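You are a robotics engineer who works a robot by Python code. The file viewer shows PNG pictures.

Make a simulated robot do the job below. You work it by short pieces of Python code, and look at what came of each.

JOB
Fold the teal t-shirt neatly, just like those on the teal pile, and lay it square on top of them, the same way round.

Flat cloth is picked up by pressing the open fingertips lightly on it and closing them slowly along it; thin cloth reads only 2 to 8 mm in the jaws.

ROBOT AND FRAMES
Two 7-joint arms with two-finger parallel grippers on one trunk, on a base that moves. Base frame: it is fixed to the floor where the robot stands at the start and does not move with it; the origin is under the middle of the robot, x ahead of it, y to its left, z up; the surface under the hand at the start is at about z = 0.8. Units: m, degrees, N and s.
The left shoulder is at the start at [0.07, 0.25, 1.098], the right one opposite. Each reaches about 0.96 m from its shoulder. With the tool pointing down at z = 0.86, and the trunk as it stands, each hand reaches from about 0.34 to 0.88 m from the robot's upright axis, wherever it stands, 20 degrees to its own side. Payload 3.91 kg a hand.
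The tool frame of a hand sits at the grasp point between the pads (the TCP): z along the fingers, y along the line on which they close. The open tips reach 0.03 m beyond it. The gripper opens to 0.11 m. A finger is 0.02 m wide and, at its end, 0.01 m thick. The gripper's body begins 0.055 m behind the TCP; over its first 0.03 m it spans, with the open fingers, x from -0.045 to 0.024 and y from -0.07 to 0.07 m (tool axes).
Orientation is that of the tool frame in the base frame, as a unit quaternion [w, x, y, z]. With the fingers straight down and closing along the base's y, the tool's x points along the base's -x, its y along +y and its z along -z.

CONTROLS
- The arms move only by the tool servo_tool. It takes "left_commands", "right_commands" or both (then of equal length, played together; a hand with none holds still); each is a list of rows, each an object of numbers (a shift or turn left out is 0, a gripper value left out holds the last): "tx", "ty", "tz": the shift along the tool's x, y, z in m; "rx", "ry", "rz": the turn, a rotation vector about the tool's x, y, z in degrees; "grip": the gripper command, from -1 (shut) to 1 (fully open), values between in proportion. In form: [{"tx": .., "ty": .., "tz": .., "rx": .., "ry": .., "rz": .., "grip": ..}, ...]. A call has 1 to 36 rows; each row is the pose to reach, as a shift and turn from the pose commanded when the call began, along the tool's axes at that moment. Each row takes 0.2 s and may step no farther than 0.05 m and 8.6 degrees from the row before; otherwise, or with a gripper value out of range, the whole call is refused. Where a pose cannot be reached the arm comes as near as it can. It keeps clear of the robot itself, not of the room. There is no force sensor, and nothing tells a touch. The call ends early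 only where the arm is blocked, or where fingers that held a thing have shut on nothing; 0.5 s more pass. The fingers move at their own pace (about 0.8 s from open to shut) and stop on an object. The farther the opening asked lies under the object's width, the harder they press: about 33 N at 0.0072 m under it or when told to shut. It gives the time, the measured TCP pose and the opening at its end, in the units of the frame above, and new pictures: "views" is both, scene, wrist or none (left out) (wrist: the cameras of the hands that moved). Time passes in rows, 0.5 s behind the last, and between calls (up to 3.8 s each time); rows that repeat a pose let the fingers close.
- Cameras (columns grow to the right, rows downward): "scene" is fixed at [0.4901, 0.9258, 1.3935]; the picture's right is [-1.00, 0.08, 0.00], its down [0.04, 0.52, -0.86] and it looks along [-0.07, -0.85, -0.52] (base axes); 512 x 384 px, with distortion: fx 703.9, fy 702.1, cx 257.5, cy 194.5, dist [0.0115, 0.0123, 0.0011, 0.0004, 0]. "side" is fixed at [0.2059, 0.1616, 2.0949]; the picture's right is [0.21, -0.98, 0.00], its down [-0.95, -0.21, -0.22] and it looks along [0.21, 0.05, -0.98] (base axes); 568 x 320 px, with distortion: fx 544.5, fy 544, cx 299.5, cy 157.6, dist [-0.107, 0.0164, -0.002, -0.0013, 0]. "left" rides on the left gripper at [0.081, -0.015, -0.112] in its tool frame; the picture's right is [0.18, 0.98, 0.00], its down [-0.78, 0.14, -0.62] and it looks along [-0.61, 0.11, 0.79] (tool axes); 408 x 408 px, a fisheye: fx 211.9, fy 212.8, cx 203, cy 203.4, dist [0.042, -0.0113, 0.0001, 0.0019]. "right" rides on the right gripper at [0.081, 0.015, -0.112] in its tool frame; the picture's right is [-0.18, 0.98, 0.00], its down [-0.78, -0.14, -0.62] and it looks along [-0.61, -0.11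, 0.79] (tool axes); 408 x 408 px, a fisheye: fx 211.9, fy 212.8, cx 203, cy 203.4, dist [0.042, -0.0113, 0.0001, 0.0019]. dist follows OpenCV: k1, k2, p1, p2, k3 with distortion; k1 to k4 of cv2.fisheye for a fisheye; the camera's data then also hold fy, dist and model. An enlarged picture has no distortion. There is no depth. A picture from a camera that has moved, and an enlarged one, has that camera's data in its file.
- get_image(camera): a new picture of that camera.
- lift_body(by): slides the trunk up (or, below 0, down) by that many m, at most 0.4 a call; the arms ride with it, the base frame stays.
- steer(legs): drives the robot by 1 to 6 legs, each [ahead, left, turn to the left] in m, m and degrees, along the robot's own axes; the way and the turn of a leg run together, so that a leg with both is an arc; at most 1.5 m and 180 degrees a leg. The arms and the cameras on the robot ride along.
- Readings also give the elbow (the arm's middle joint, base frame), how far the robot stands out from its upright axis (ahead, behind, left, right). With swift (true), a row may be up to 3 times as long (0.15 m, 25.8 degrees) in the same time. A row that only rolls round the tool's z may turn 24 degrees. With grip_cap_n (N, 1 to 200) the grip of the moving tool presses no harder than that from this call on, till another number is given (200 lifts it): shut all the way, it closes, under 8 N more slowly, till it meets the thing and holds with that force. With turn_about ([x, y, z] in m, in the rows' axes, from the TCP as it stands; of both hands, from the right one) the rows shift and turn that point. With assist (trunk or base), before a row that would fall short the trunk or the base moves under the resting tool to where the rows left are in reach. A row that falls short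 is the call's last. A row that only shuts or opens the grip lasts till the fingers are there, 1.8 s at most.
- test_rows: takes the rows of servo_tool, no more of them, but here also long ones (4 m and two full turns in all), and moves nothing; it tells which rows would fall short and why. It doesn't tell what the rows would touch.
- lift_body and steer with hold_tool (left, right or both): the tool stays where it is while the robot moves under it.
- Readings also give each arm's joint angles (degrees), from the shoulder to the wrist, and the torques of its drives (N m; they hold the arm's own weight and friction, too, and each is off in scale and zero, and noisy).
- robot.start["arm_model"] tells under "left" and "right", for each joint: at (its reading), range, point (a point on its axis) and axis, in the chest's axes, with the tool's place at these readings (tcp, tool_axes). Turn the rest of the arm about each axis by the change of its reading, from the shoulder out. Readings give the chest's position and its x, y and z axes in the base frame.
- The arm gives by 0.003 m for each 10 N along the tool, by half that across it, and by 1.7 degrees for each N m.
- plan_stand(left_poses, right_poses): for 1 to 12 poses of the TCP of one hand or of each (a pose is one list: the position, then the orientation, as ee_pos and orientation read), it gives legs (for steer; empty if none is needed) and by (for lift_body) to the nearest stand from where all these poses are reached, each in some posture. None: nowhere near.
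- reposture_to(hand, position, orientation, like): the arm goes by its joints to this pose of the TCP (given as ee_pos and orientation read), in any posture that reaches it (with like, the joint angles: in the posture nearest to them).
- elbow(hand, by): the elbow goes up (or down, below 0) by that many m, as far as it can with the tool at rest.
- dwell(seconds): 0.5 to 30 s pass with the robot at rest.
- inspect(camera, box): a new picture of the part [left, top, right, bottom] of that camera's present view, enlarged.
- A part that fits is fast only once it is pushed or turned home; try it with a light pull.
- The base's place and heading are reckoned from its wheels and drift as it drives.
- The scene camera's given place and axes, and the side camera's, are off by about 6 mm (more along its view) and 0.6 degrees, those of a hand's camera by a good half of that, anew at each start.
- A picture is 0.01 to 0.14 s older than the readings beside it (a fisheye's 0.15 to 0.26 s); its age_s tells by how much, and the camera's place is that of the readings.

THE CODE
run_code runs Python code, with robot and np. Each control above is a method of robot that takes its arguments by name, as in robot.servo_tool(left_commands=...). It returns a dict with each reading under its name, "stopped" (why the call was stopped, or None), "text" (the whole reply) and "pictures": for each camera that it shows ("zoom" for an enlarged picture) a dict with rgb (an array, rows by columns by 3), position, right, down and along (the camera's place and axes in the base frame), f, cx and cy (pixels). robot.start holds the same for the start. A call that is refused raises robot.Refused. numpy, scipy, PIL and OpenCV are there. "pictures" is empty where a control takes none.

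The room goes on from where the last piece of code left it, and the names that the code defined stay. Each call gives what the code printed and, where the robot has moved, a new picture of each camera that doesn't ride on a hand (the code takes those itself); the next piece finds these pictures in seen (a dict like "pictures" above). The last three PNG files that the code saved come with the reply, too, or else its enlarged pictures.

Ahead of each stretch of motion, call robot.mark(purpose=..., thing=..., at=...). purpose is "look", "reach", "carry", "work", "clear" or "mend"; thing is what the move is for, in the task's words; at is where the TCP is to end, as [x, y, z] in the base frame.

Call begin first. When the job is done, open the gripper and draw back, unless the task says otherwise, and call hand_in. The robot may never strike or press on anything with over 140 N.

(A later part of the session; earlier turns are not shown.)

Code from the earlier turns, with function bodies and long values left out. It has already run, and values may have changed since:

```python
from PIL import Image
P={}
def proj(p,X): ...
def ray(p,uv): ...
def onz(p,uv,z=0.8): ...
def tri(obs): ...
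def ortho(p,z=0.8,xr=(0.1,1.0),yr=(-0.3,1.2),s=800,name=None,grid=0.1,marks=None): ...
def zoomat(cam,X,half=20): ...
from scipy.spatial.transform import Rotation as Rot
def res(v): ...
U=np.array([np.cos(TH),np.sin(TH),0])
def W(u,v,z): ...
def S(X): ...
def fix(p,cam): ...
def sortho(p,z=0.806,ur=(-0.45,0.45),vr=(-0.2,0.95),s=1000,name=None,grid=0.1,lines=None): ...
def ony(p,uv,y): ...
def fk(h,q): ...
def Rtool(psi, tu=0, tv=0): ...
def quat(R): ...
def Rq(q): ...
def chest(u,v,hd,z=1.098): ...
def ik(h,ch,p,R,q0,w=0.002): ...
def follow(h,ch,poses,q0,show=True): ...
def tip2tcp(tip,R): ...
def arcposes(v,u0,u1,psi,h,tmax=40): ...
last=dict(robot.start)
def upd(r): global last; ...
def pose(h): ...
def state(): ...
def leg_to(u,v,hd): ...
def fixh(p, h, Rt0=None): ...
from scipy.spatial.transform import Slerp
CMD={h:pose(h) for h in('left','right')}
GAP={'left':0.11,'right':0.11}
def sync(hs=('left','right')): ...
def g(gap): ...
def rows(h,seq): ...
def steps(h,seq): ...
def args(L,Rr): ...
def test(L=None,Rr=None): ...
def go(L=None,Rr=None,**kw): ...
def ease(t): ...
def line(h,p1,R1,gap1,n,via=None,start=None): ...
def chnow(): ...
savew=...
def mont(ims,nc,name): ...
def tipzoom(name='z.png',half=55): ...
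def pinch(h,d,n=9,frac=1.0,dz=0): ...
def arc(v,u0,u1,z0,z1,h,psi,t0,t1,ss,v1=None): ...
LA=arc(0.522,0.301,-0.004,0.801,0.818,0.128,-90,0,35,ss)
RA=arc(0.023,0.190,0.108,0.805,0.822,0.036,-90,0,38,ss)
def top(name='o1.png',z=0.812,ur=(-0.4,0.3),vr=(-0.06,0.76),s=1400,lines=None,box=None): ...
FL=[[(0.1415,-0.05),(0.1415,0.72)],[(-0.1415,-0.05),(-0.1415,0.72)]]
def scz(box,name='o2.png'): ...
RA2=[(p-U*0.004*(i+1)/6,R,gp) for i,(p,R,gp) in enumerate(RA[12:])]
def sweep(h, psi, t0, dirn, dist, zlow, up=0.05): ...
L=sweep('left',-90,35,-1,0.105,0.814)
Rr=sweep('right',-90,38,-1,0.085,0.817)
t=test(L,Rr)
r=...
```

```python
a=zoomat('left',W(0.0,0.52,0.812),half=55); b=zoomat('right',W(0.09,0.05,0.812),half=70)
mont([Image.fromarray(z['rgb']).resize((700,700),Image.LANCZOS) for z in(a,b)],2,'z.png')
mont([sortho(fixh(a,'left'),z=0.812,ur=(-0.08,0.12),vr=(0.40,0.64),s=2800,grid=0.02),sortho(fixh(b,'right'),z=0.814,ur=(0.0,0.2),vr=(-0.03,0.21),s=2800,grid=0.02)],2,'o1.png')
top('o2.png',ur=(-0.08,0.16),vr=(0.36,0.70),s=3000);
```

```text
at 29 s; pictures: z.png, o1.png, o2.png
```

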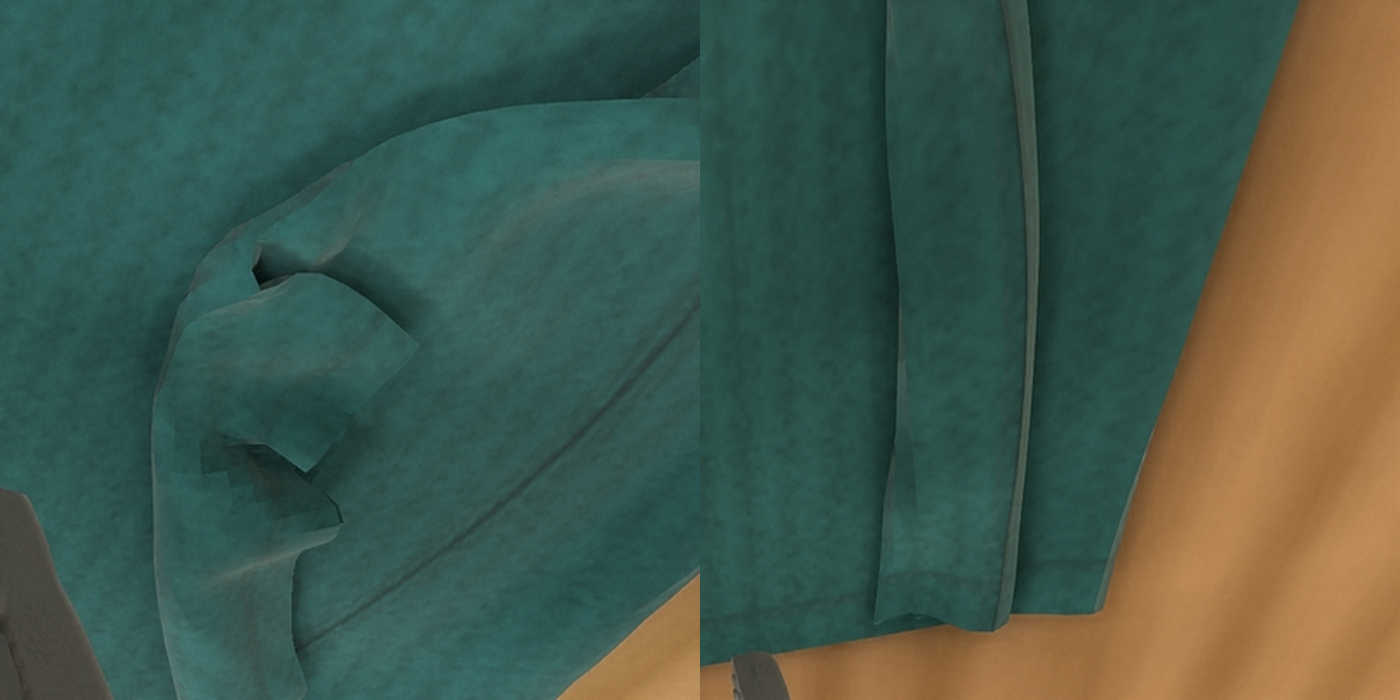

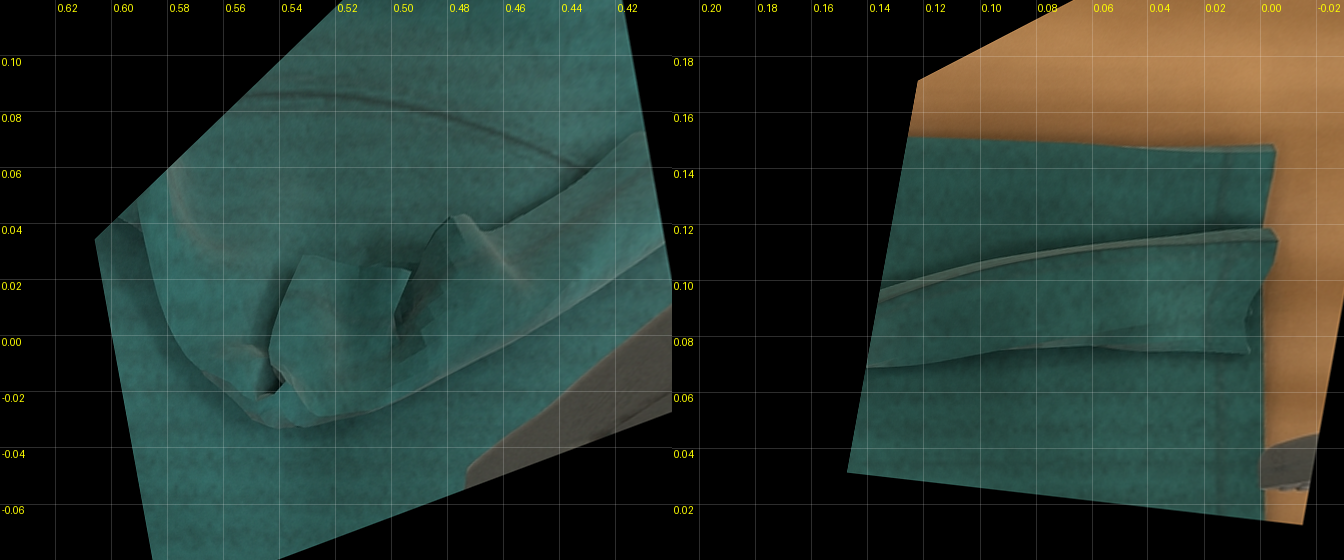

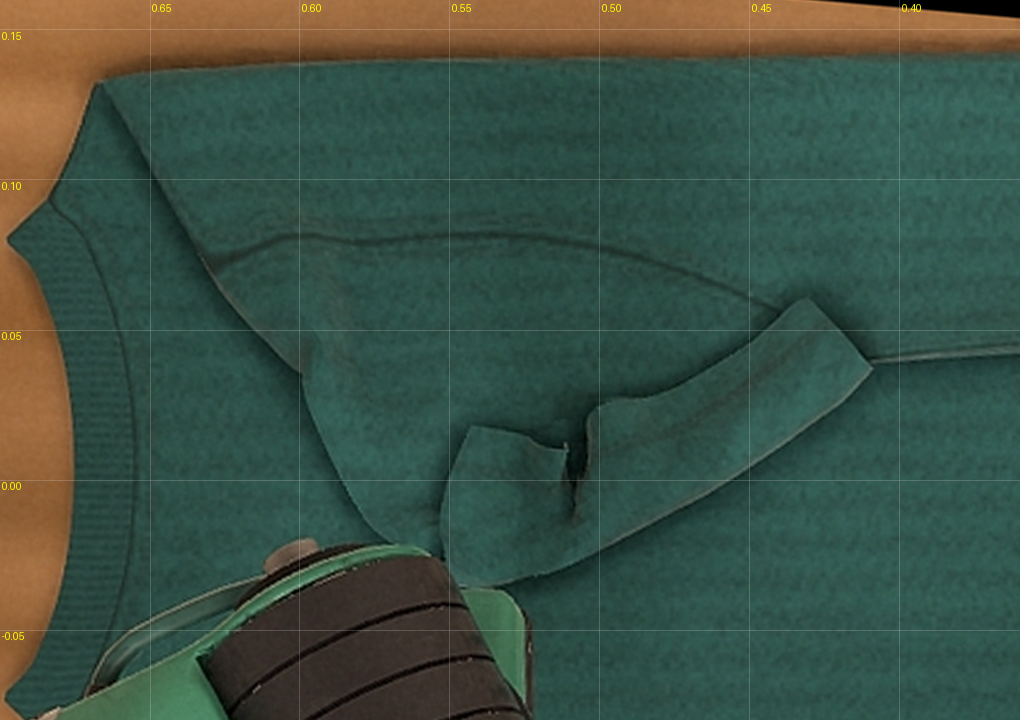

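```python
robot.mark(purpose='mend',thing='teal t-shirt: smooth the turned-back edges of the far side',at=list(W(0.066,0.498,0.84)))
L=line('left',W(0.066,0.498,0.8395),Rtool(28),0.085,19,via=W(0.085,0.505,0.915))
Rr=line('right',W(0.130,0.068,0.847),Rtool(0),0.09,19,via=W(0.15,0.068,0.915))
for s_ in (L,Rr): print([tuple(float(x) for x in S(p+0.03*R[:,2]).round(3)[[0,2]]) for p,R,_ in s_[-7:]])
t=test(L,Rr)
if 'short' not in t['text']:
    r=go(L,Rr,views='wrist'); state(); savew(r)
```

```text
[(0.058, 0.844), (0.063, 0.838), (0.066, 0.831), (0.067, 0.825), (0.067, 0.819), (0.067, 0.814), (0.066, 0.81)]
[(0.128, 0.848), (0.13, 0.842), (0.132, 0.837), (0.132, 0.831), (0.132, 0.826), (0.131, 0.821), (0.13, 0.817)]
steps (np.float64(0.019), np.float64(7.8)) (np.float64(0.014), np.float64(5.9))
every row is in reach
left tcp [0.0669 0.4994 0.8385] tip [0.0669 0.4994 0.8085] gap 0.0856 q [85.3, 64.1, -94.3, 108.3, 85.2, -82.5, 80.3] tq [19.84, 4.84, 10.81, 2.59, 0.01, 0.13, 0.1]
right tcp [0.1291 0.0674 0.8477] tip [0.129  0.0674 0.8177] gap 0.0887 q [89.8, 19.4, -98.4, 78.5, -88.4, 81.6, -128.9] tq [24.97, 0.1, 8.77, -0.34, -0.16, -0.63, 0.07]
base [-0.522  0.222  0.   ] -8.5 chest z 1.0975 t 33.4
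at 33 s; pictures: scene, side, w.png
```

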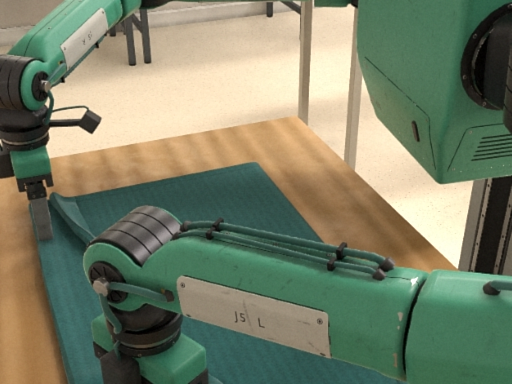

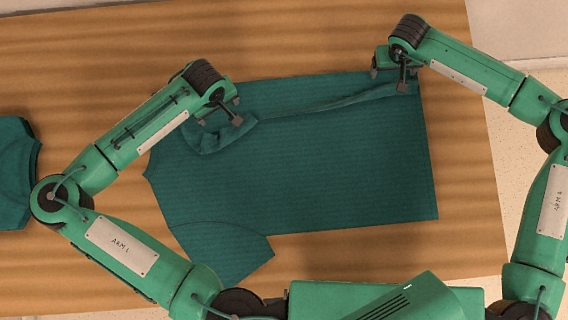

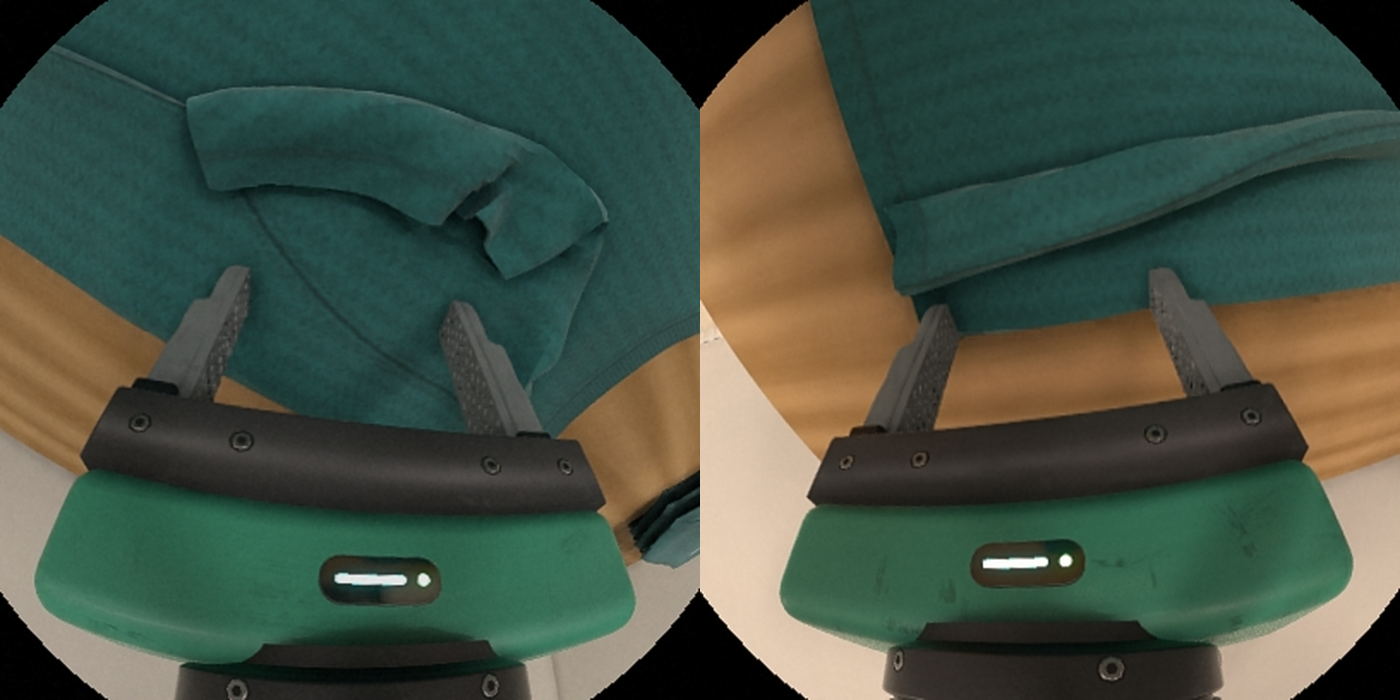

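```python
def poly(h,wps,ns):
    out=[]; st=(*CMD[h],GAP[h])
    for (p,R,gp),n in zip(wps,ns):
        sl=Slerp([0,1],Rot.from_matrix([st[1],R]))
        for i in range(1,n+1):
            t=i/n; out.append((st[0]+(p-st[0])*t,sl(t).as_matrix(),st[2]+(gp-st[2])*t))
        st=(p,R,gp)
    return out
robot.mark(purpose='mend',thing='teal t-shirt: smooth the turned-back edges of the far side',at=list(W(-0.08,0.465,0.84)))
L=poly('left',[(W(0.035,0.49,0.8395),Rtool(28),0.085),(W(-0.08,0.468,0.838),Rtool(28),0.10)],[3,8])
Rr=poly('right',[(W(0.105,0.068,0.843),Rtool(0),0.09),(W(0.015,0.068,0.8415),Rtool(0),0.09)],[3,8])
t=test(L,Rr)
if 'short' not in t['text']:
    r=go(L,Rr,views='wrist'); state(); savew(r); top(ur=(-0.2,0.2),lines=FL); scz([0,150,300,384])
```

```text
steps (np.float64(0.015), np.float64(0.0)) (np.float64(0.011), np.float64(0.0))
every row is in reach
left tcp [-0.0793  0.4702  0.8368] tip [-0.0792  0.4702  0.8068] gap 0.1009 q [84.0, 72.1, -96.4, 134.2, 79.5, -82.6, 99.0] tq [15.39, 5.4, 9.95, 3.78, -0.01, 0.06, 0.16]
right tcp [0.0138 0.0671 0.842 ] tip [0.0137 0.0671 0.812 ] gap 0.0887 q [91.0, 28.4, -100.5, 103.2, -91.6, 80.1, -113.0] tq [21.99, 0.07, 10.07, -0.02, 0.07, -0.64, 0.09]
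base [-0.522  0.222  0.   ] -8.5 chest z 1.0962 t 36.2
at 36 s; pictures: scene, side, w.png, o1.png, o2.png
```

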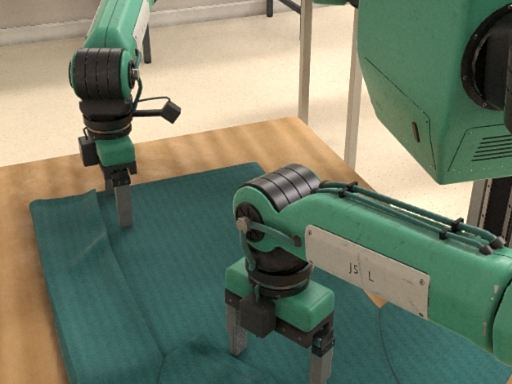

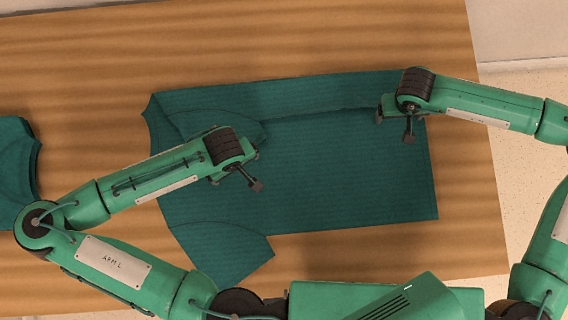

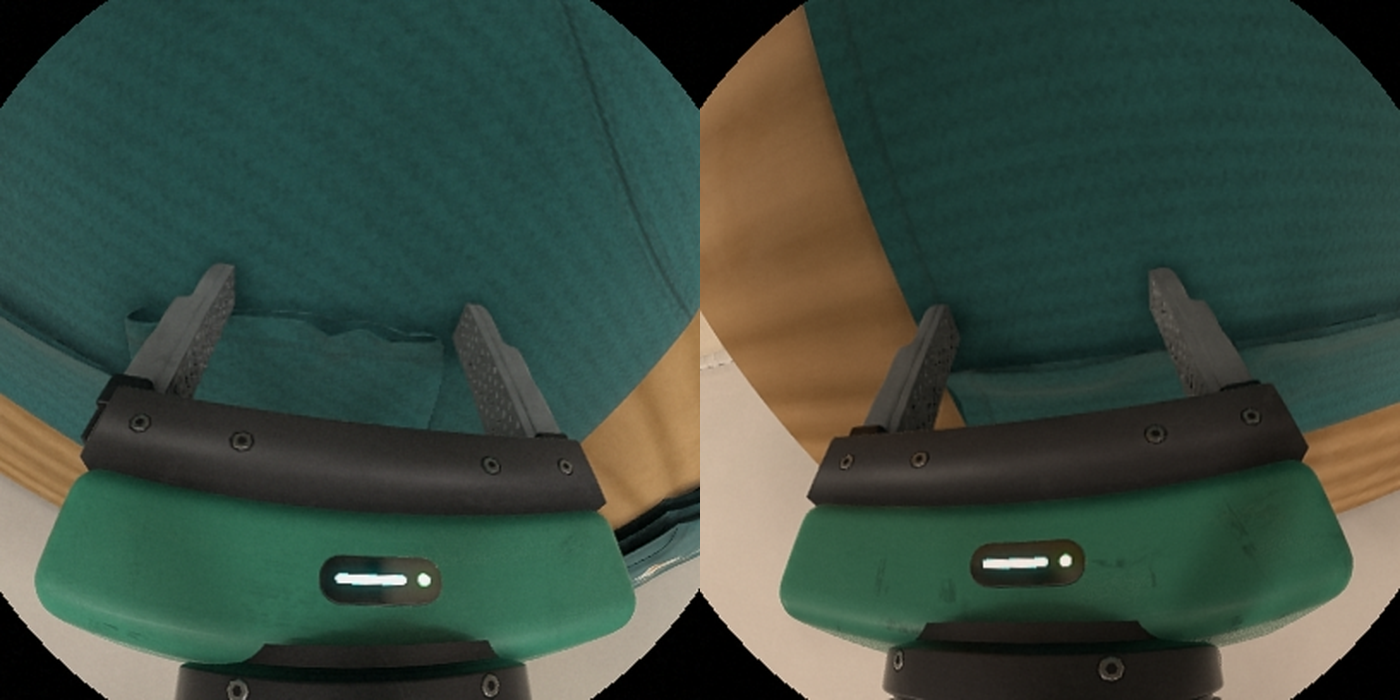

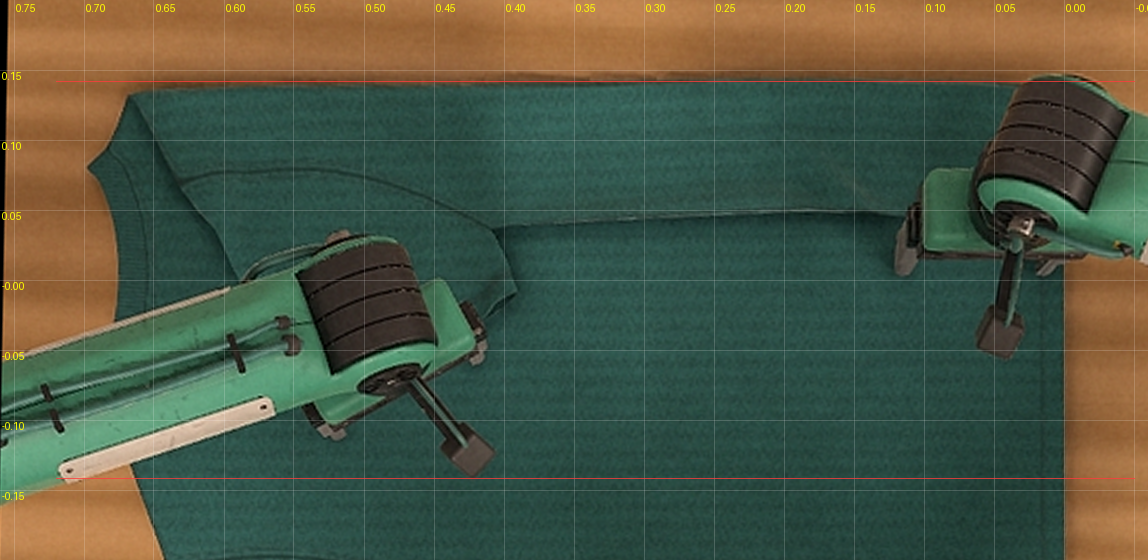

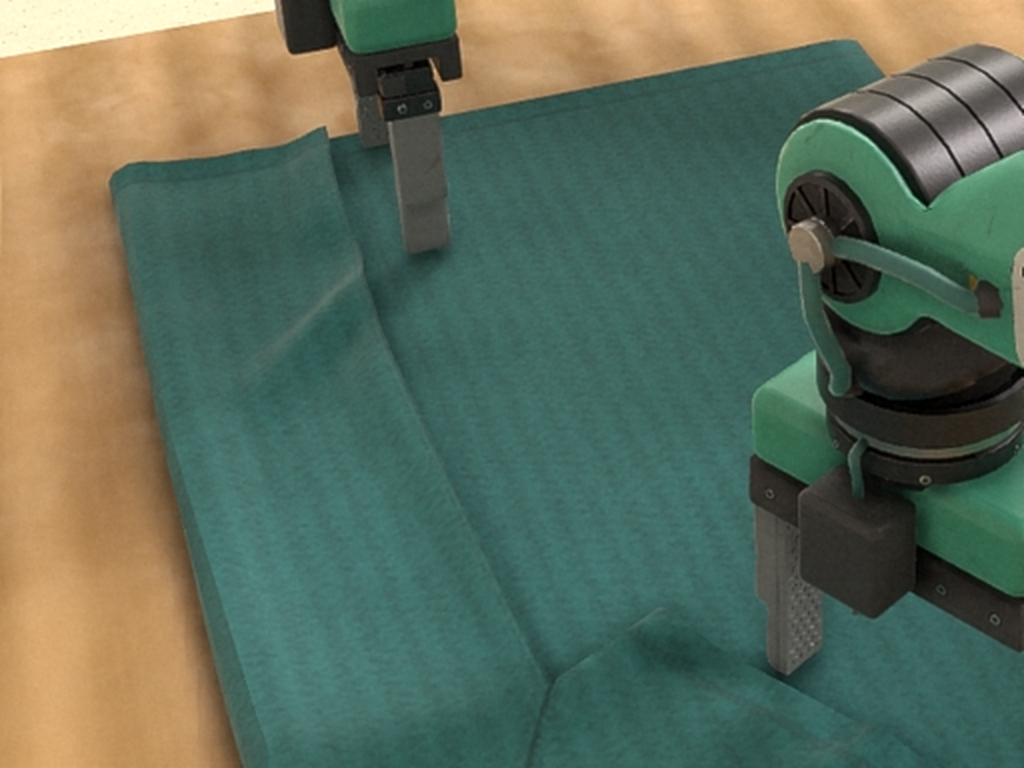

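```python
ch=chest(-0.665,0.22,3)
def pp(u,v,z,psi,t=0,tv=0):
    R=Rtool(psi,t,tv); return tip2tcp(W(u,v,z),R),R
follow('left',ch,[pp(-0.23,0.52,0.87,-30),pp(-0.33,0.522,0.803,-90),pp(-0.15,0.522,0.94,-90,-10),pp(0.005,0.522,0.82,-90,-20),pp(-0.07,0.5,0.81,-28),pp(0.09,0.47,0.81,-28)],last['left_joint angles'])
follow('right',ch,[pp(-0.14,0.1,0.87,-40),pp(-0.214,0.023,0.806,-90),pp(-0.15,0.023,0.85,-90,-10),pp(-0.104,0.023,0.82,-90,-25),pp(-0.13,0.068,0.81,0),pp(-0.01,0.068,0.81,0)],last['right_joint angles']);
```

```text
l [-0.23  0.52  0.9 ] [ 90.  63. -92. 126.  89. -88.  30.] 0.0 0.0 elb [-0.43  0.83  1.1 ]
l [-0.33  0.52  0.83] [  84.   72. -100.  141.   77.  -81.  -23.] 0.0 0.0 elb [-0.49  0.85  1.08]
l [-0.14  0.52  0.97] [  96.   52.  -90.  104.  103. -100.  -40.] 0.0 0.0 elb [-0.37  0.79  1.13]
l [0.02 0.52 0.85] [  86.   28.  -95.   56.   99. -101.  -64.] 0.0 0.0 elb [-0.26  0.66  1.07]
l [-0.07  0.5   0.84] [ 83.  46. -91.  96.  85. -85.  19.] 0.0 0.0 elb [-0.33  0.76  1.06]
l [0.09 0.47 0.84] [ 84.  23. -90.  54.  87. -85.   0.] 0.0 0.0 elb [-0.24  0.63  1.06]
r [-0.14  0.1   0.9 ] [ 96.  39. -99. 112. -87.  83. -65.] 0.0 0.0 elb [-0.25 -0.25  1.13]
r [-0.21  0.02  0.84] [  90.   54. -103.  127.  -98.   80.  -13.] 0.0 0.0 elb [-0.32 -0.33  1.09]
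r [-0.14  0.02  0.88] [ 92.  48. -98. 110. -81.  88. -27.] 0.0 0.0 elb [-0.29 -0.3   1.11]
r [-0.09  0.02  0.85] [ 87.  40. -98.  88. -72.  96. -39.] 0.0 0.0 elb [-0.25 -0.25  1.08]
r [-0.13  0.07  0.84] [  89.   43.  -99.  111.  -94.   81. -109.] 0.0 0.0 elb [-0.27 -0.27  1.09]
r [-0.01  0.07  0.84] [  88.   35.  -98.   87.  -91.   81. -125.] 0.0 0.0 elb [-0.23 -0.22  1.09]
at 36 s; pictures: none, as the robot has not moved
```

```python
robot.mark(purpose='reach',thing='teal t-shirt, near sleeve and hem corner',at=list(W(-0.325,0.522,0.86)))
L=line('left',W(-0.09,0.475,0.89),Rtool(-5),0.08,5); Rr=line('right',W(0.0,0.04,0.89),Rtool(-33),0.075,5)
r=go(L,Rr)
r=upd(robot.steer(legs=[leg_to(-0.68,0.22,2)])); sync(); state()
L=line('left',W(-0.327,0.523,0.862),Rtool(-90),0.047,14); Rr=line('right',W(-0.2135,0.023,0.862),Rtool(-90),0.047,14)
t=test(L,Rr)
if 'short' not in t['text']:
    r=go(L,Rr,views='wrist'); state(); savew(r)
    ZLh=zoomat('left',W(-0.33,0.52,0.806),half=90); ZRh=zoomat('right',W(-0.22,0.03,0.806),half=90)
    mont([sortho(fixh(ZLh,'left'),z=0.806,ur=(-0.42,-0.25),vr=(0.42,0.62),s=3000,grid=0.02),sortho(fixh(ZRh,'right'),z=0.808,ur=(-0.30,-0.13),vr=(-0.06,0.14),s=3000,grid=0.02)],2,'o2.png')
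```

```text
left tcp [-0.2988  0.5472  0.8886] tip [-0.2985  0.5472  0.8586] gap 0.08 q [90.2, 74.9, -93.8, 137.0, 86.9, -87.2, 65.0] tq [13.14, 2.85, 8.98, 1.46, -0.09, 0.13, 0.18]
right tcp [-0.1345  0.1321  0.8918] tip [-0.1344  0.1322  0.8618] gap 0.0742 q [94.4, 33.7, -97.8, 108.0, -88.3, 83.6, -81.2] tq [20.55, -0.36, 9.44, -1.5, -0.2, -0.84, -0.09]
base [-0.673  0.217  0.   ] 2.1 chest z 1.0981 t 39.6
steps (np.float64(0.004), np.float64(8.4)) (np.float64(0.012), np.float64(6.0))
every row is in reach
left tcp [-0.3269  0.5224  0.8613] tip [-0.3271  0.5224  0.8313] gap 0.0484 q [86.3, 73.1, -95.9, 141.6, 82.0, -85.1, -22.9] tq [14.35, 5.09, 8.35, 3.6, -0.17, 0.0, 0.14]
right tcp [-0.213   0.0228  0.8611] tip [-0.2131  0.0227  0.8311] gap 0.0481 q [91.9, 52.9, -100.2, 126.0, -94.4, 82.3, -14.5] tq [16.34, -0.74, 8.67, 0.72, -0.18, -0.75, -0.04]
base [-0.673  0.217  0.   ] 2.1 chest z 1.0984 t 43.3
at 43 s; pictures: scene, side, w.png, o2.png
```

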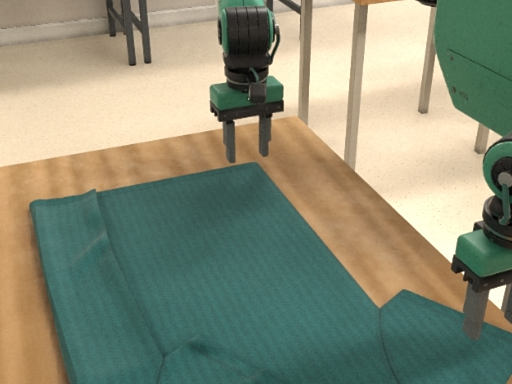

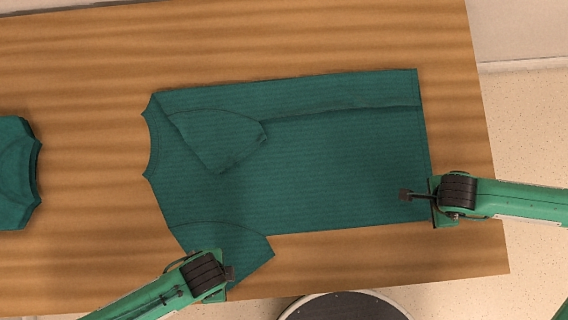

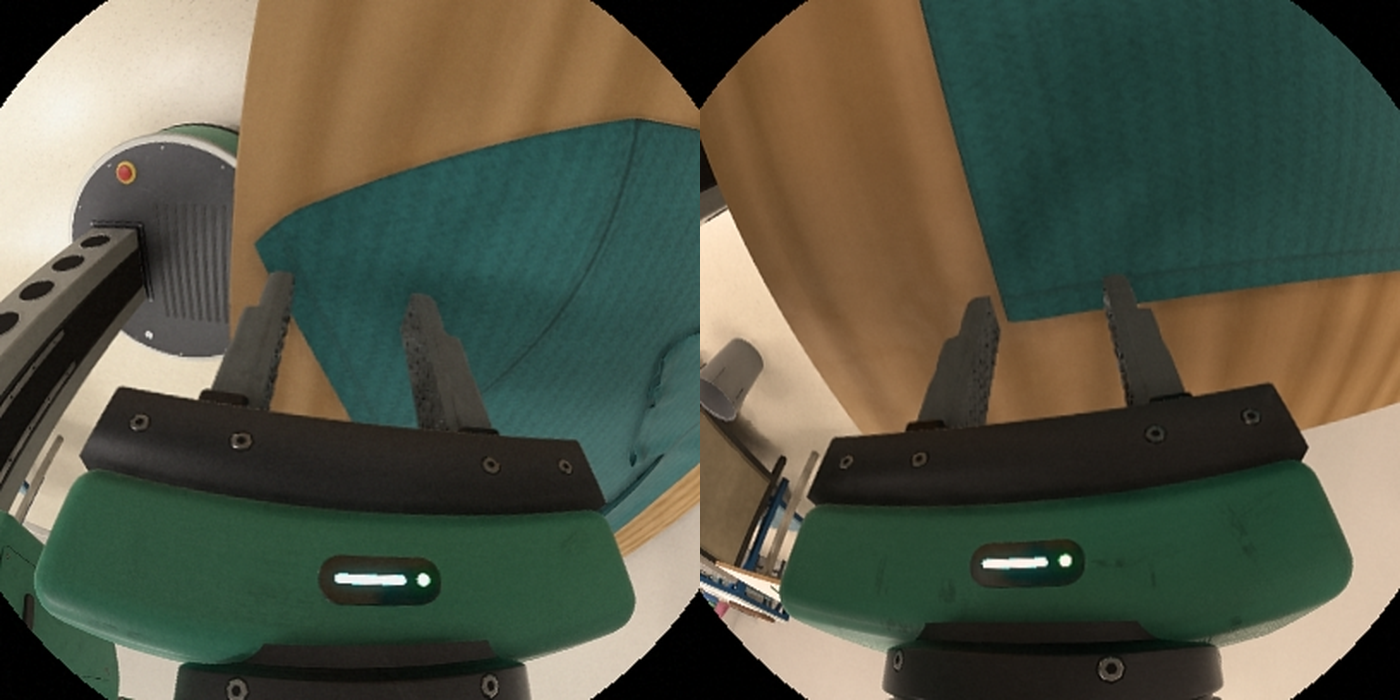

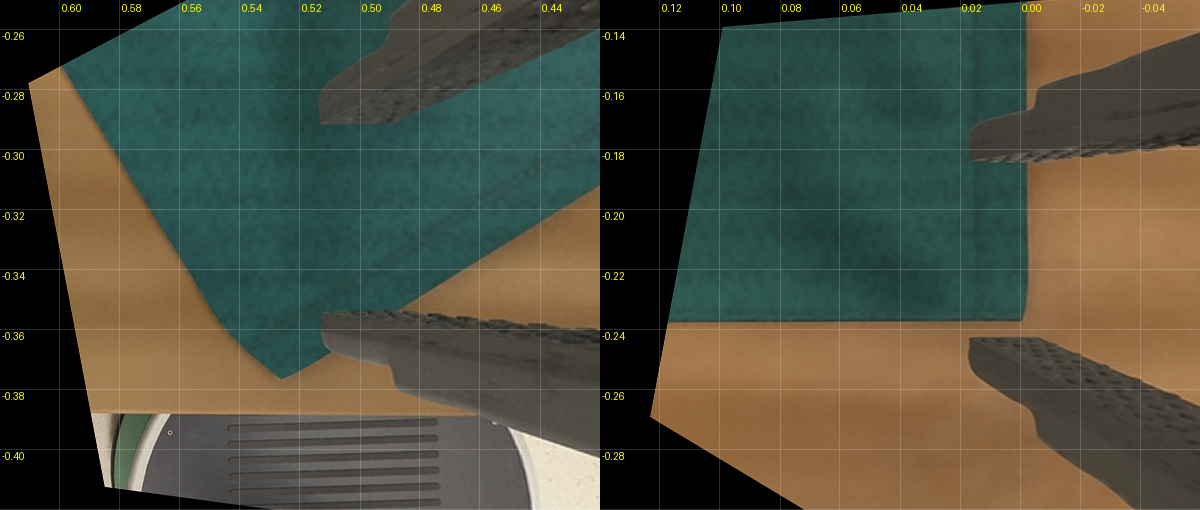

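```python
top('o1.png',z=0.808,ur=(-0.3,0.2),vr=(-0.05,0.75),s=1600,lines=FL)
pr=robot.get_image(camera='right')['pictures']['right']; pl=robot.get_image(camera='left')['pictures']['left']
mont([sortho(fixh(pl,'left'),z=0.808,ur=(-0.42,0.2),vr=(0.3,0.7),s=1400,grid=0.05),sortho(fixh(pr,'right'),z=0.808,ur=(-0.42,0.2),vr=(-0.2,0.2),s=1400,grid=0.05)],2,'o2.png')
```

```text
at 43 s; pictures: o1.png, o2.png
```

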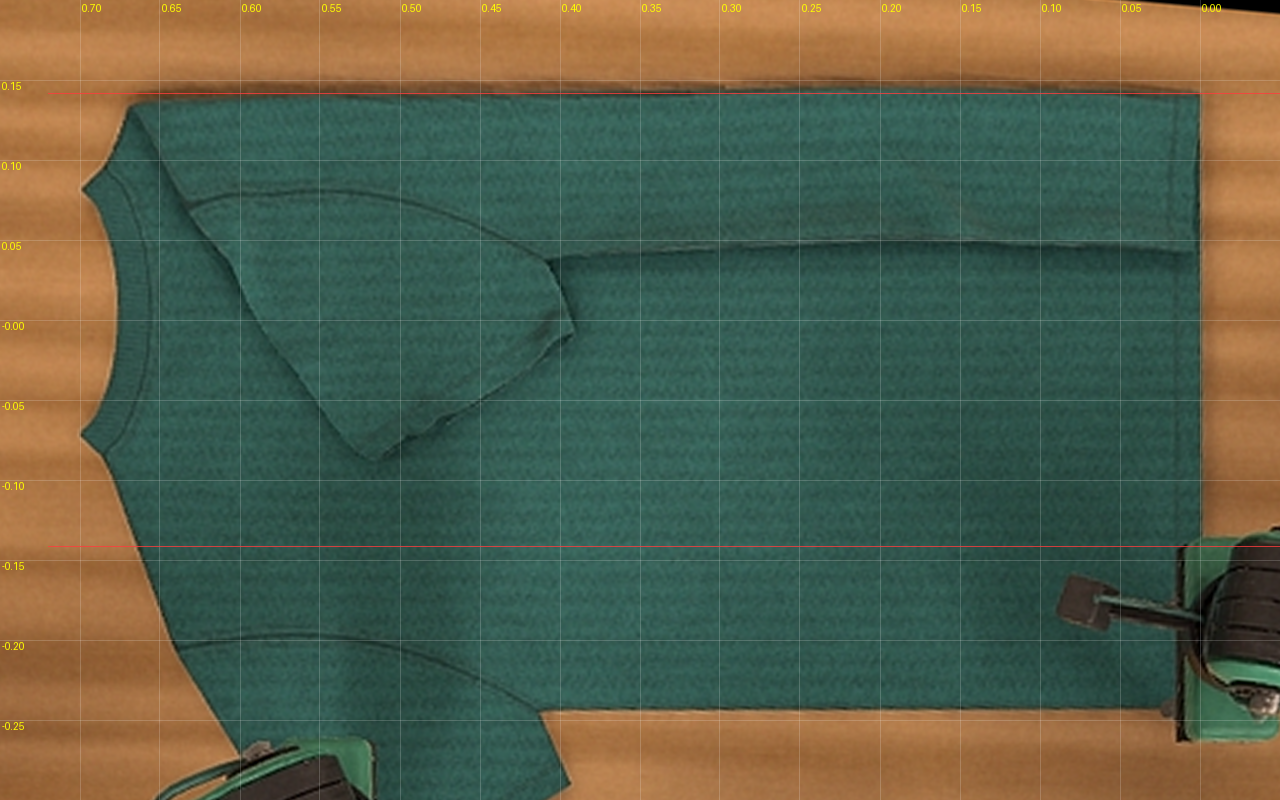

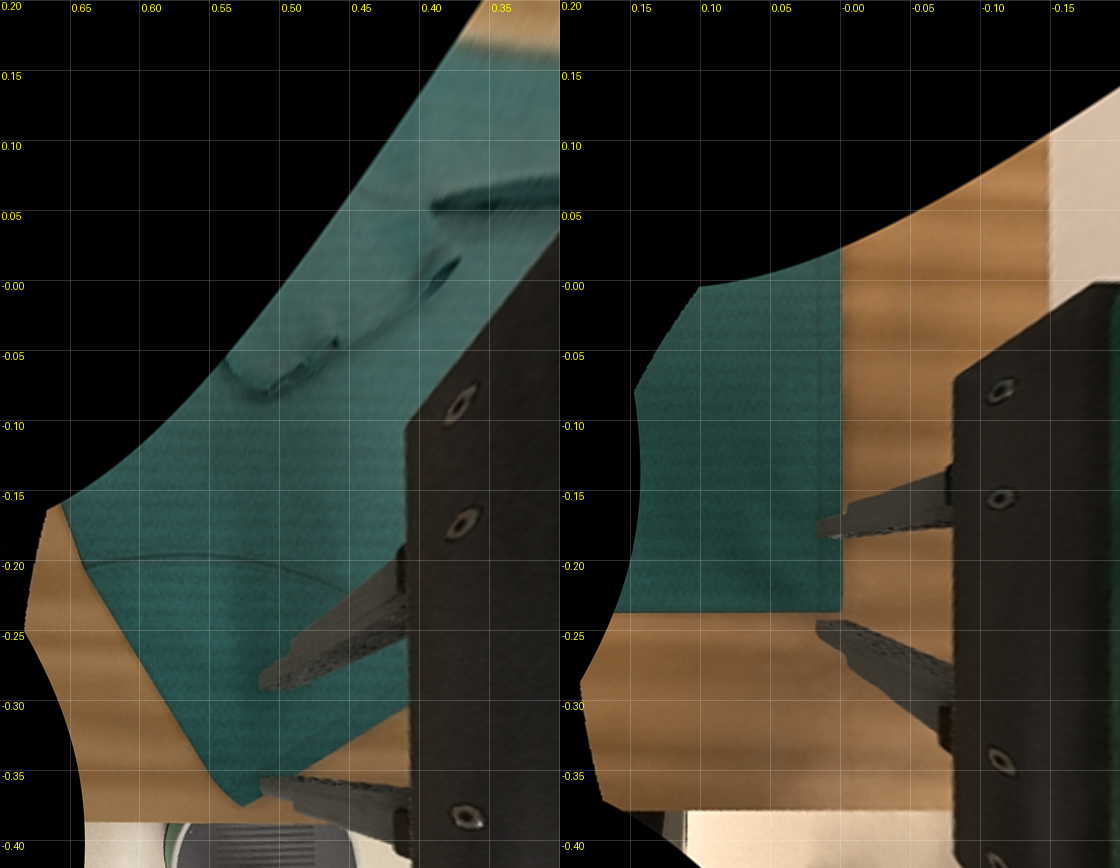

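```python
robot.mark(purpose='reach',thing='teal t-shirt, near sleeve and hem corner',at=list(W(-0.325,0.524,0.830)))
L=line('left',W(-0.325,0.524,0.830),Rtool(-90),0.047,5,via=W(-0.325,0.524,0.845)); Rr=line('right',W(-0.201,0.023,0.832),Rtool(-90),0.047,5,via=W(-0.201,0.023,0.85))
r=go(L,Rr); state(); tipzoom()
```

```text
left tcp [-0.3251  0.5235  0.8316] tip [-0.3252  0.5234  0.8016] gap 0.0473 q [85.2, 72.4, -100.8, 140.2, 77.3, -81.4, -23.5] tq [14.02, 5.14, 6.69, 3.75, 0.09, 0.08, 0.26]
right tcp [-0.1999  0.0225  0.835 ] tip [-0.1998  0.0225  0.805 ] gap 0.047 q [90.4, 51.8, -102.6, 123.1, -97.0, 79.5, -15.8] tq [13.25, 0.13, 5.8, 1.32, -0.23, -0.91, -0.04]
base [-0.673  0.217  0.   ] 2.1 chest z 1.0978 t 45.3
at 45 s; pictures: scene, side, z.png
```

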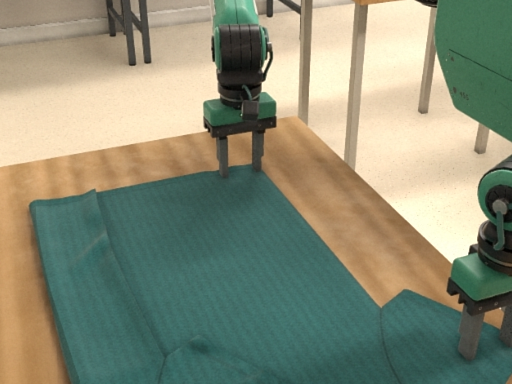

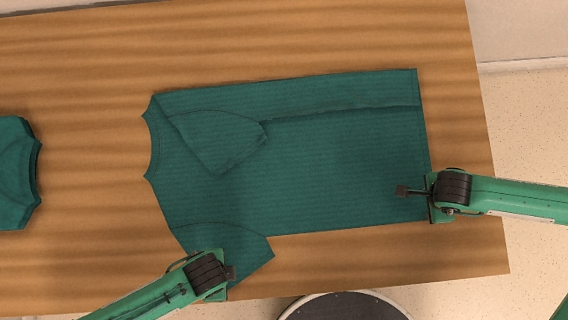

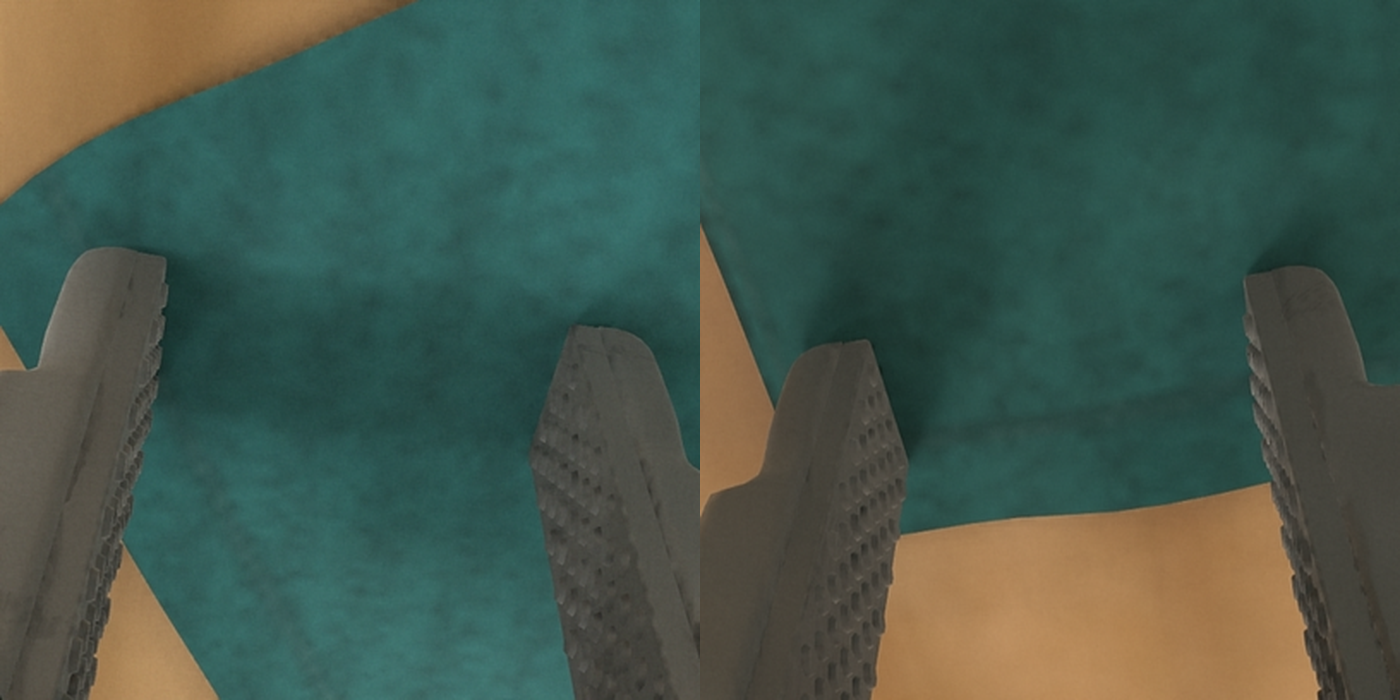

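```python
robot.mark(purpose='work',thing='teal t-shirt: pinch the near side',at=list(W(-0.305,0.524,0.83)))
r=go(pinch('left',U,n=8),pinch('right',U,n=8),views='wrist'); state(); tipzoom(half=70)
if min(last['left_finger_gap'],last['right_finger_gap'])>0.002:
    ss=np.arange(1,19)/18
    LA=arc(0.524,-0.3045,0.006,0.802,0.820,0.128,-90,0,-20,ss)
    RA=arc(0.023,-0.1805,-0.088,0.804,0.820,0.038,-90,0,-25,ss)
    t=test(LA,RA)
    if 'short' not in t['text']:
        robot.mark(purpose='work',thing='teal t-shirt: fold the near side in',at=list(LA[-1][0]))
        r=go(LA,RA,views='wrist'); state(); savew(r); top(ur=(-0.25,0.2),lines=FL)
```

```text
left tcp [-0.3051  0.5237  0.8315] tip [-0.3051  0.5237  0.8015] gap 0.0029 q [85.2, 70.7, -99.9, 137.1, 78.3, -81.3, -24.6] tq [13.34, 4.29, 7.64, 3.6, 0.0, 0.18, 0.21]
right tcp [-0.1801  0.0229  0.8353] tip [-0.1802  0.0229  0.8053] gap 0.0067 q [90.2, 50.7, -102.0, 119.4, -95.6, 79.6, -18.8] tq [14.04, 0.06, 7.45, -1.02, -0.73, -0.9, -0.13]
base [-0.673  0.217  0.   ] 2.1 chest z 1.0978 t 52.5
steps (np.float64(0.028), np.float64(1.1)) (np.float64(0.01), np.float64(1.4))
every row is in reach
left tcp [0.0168 0.5228 0.8471] tip [0.0066 0.5228 0.8189] gap 0.0029 q [87.6, 29.6, -96.3, 57.3, 100.8, -100.3, -63.9] tq [31.16, 3.93, 9.21, 1.44, 0.11, -0.27, 0.23]
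right tcp [-0.0746  0.0227  0.8463] tip [-0.0872  0.0227  0.8191] gap 0.0041 q [89.7, 36.3, -100.4, 83.1, -70.6, 96.0, -42.1] tq [22.4, -0.04, 8.94, -0.49, 0.13, -0.39, -0.09]
base [-0.673  0.217  0.   ] 2.1 chest z 1.0942 t 57.1
at 57 s; pictures: scene, side, z.png, w.png, o1.png
```

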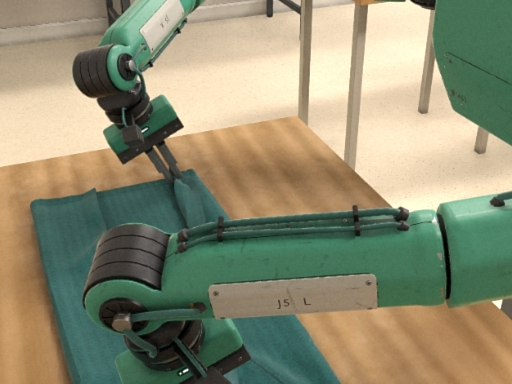

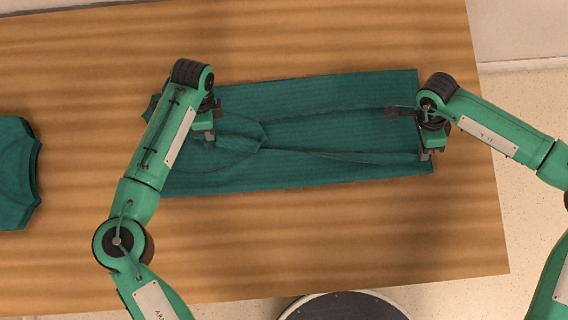

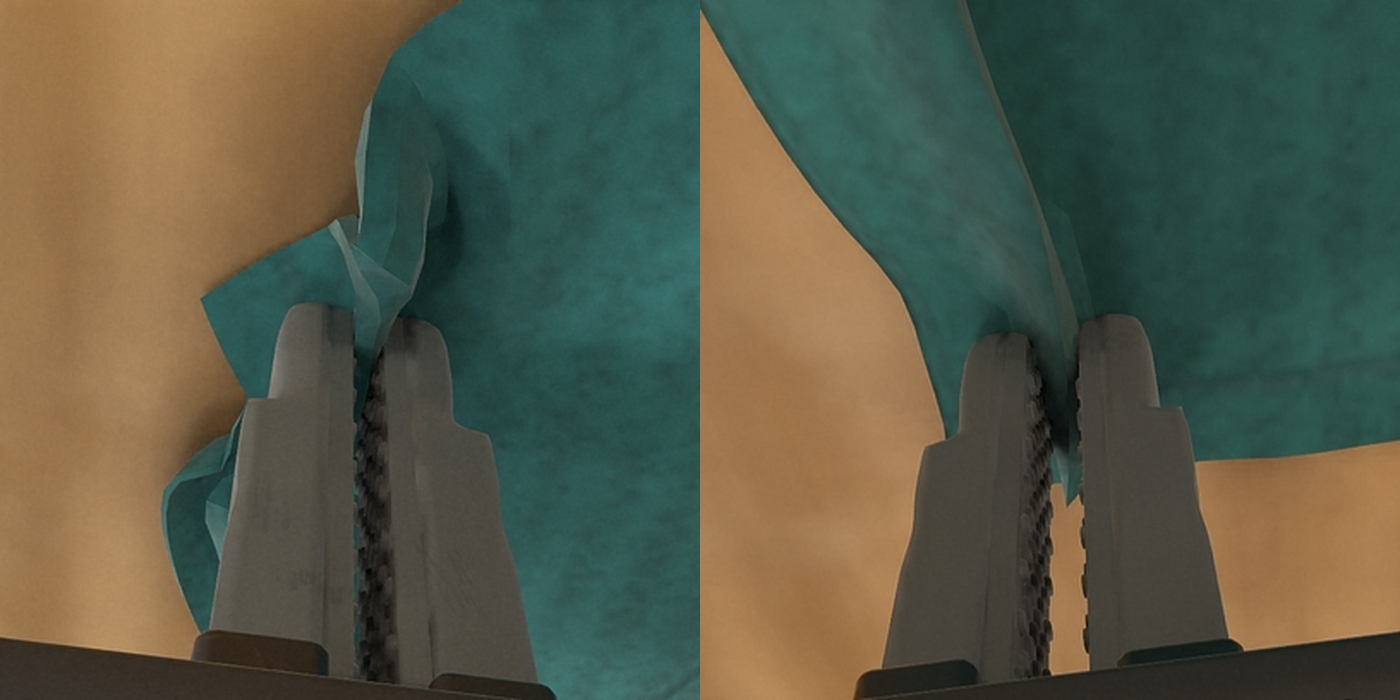

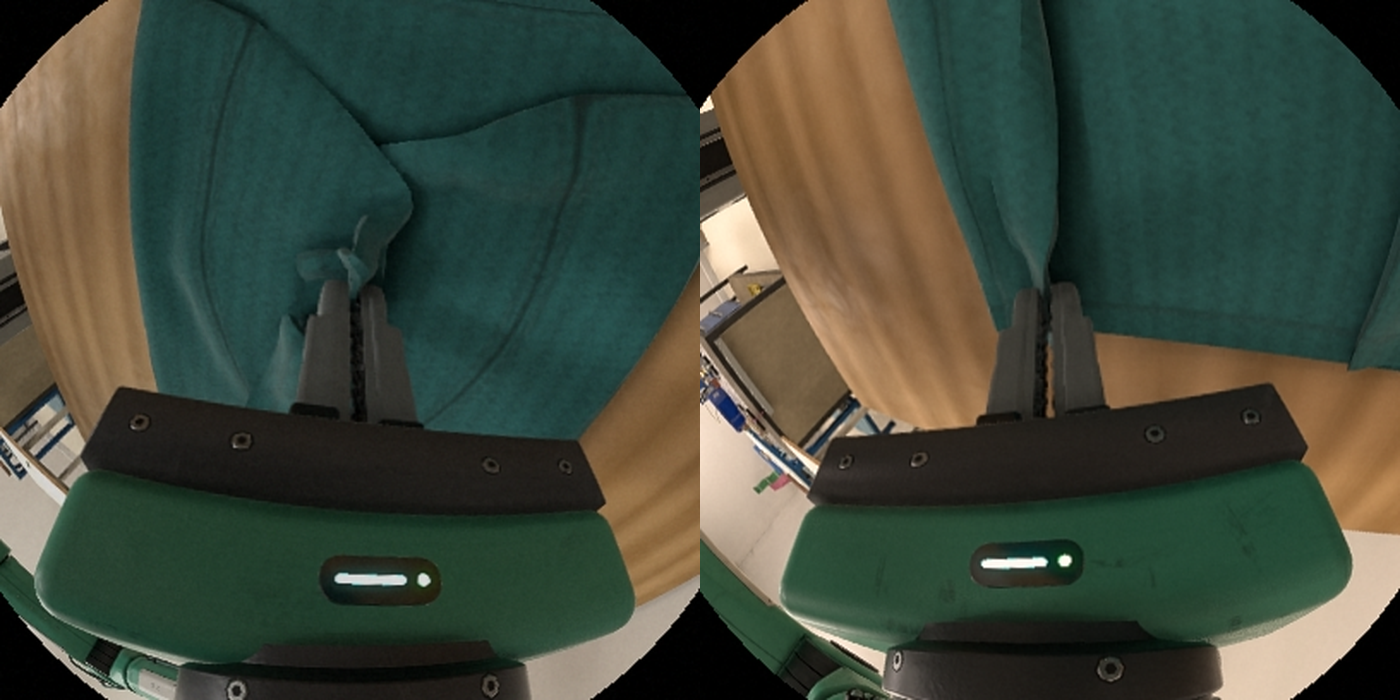

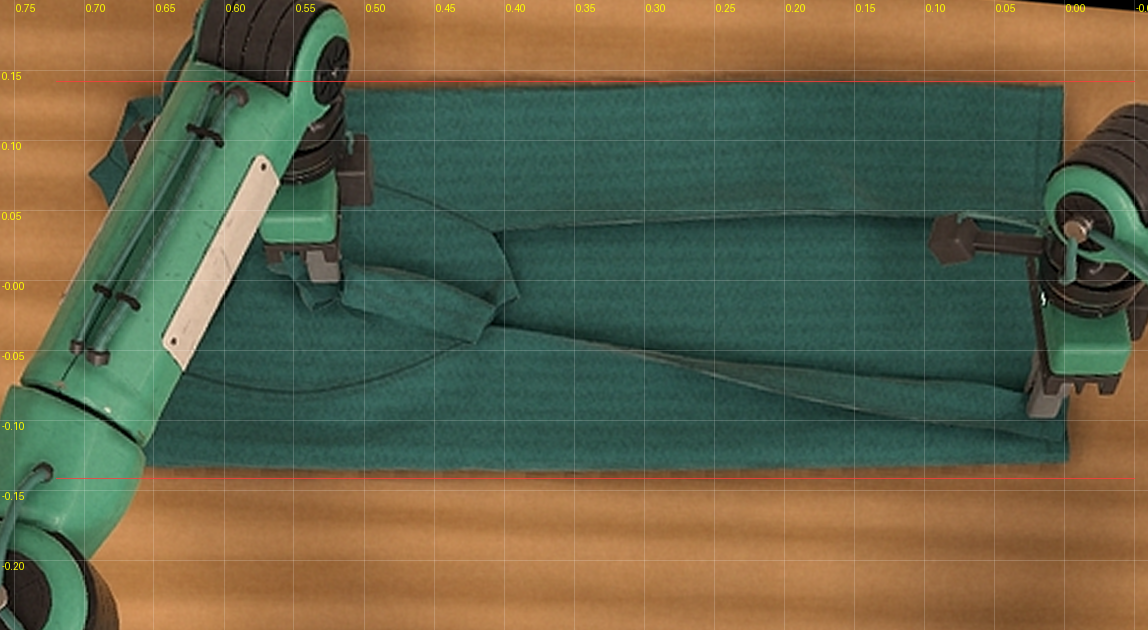

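```python
def rel(h,gap=0.02):
    p,R=CMD[h]; return (p+np.array([0,0,0.003]),R,gap)
robot.mark(purpose='clear',thing='teal t-shirt: let go of the near side',at=list(W(-0.06,0.5,0.865)))
a=rel('left'); b=rel('right')
L=[a]+line('left',W(-0.062,0.497,0.868),Rtool(-28),0.085,14,via=W(0.025,0.52,0.915),start=a)
Rr=[b]+line('right',W(-0.125,0.068,0.872),Rtool(0),0.09,14,via=W(-0.055,0.03,0.92),start=b)
t=test(L,Rr)
if 'short' not in t['text']:
    r=go(L,Rr,views='wrist'); state(); savew(r); top(ur=(-0.25,0.2),lines=FL)
    def hortho(name='o2.png',zl=0.815,url=(-0.14,0.1),vrl=(0.36,0.64),urr=(-0.18,0.06),vrr=(-0.04,0.24),s=2400):
        pl=robot.get_image(camera='left')['pictures']['left']; pr=robot.get_image(camera='right')['pictures']['right']
        mont([sortho(fixh(pl,'left'),z=zl,ur=url,vr=vrl,s=s,grid=0.02),sortho(fixh(pr,'right'),z=zl,ur=urr,vr=vrr,s=s,grid=0.02)],2,name)
    hortho()
```

```text
steps (np.float64(0.011), np.float64(5.8)) (np.float64(0.01), np.float64(8.2))
every row is in reach
left tcp [-0.0617  0.496   0.8673] tip [-0.0618  0.4959  0.8373] gap 0.085 q [91.7, 45.6, -97.2, 95.1, 90.7, -83.8, 19.2] tq [25.09, 3.2, 11.68, 1.96, 0.16, 0.0, 0.14]
right tcp [-0.1246  0.0684  0.8709] tip [-0.1246  0.0683  0.8409] gap 0.0902 q [91.1, 41.9, -96.0, 109.5, -91.4, 84.9, -110.5] tq [19.48, 0.79, 9.1, 0.52, -0.19, -0.67, -0.06]
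base [-0.673  0.217  0.   ] 2.1 chest z 1.093 t 60.6
at 61 s; pictures: scene, side, w.png, o1.png, o2.png
```

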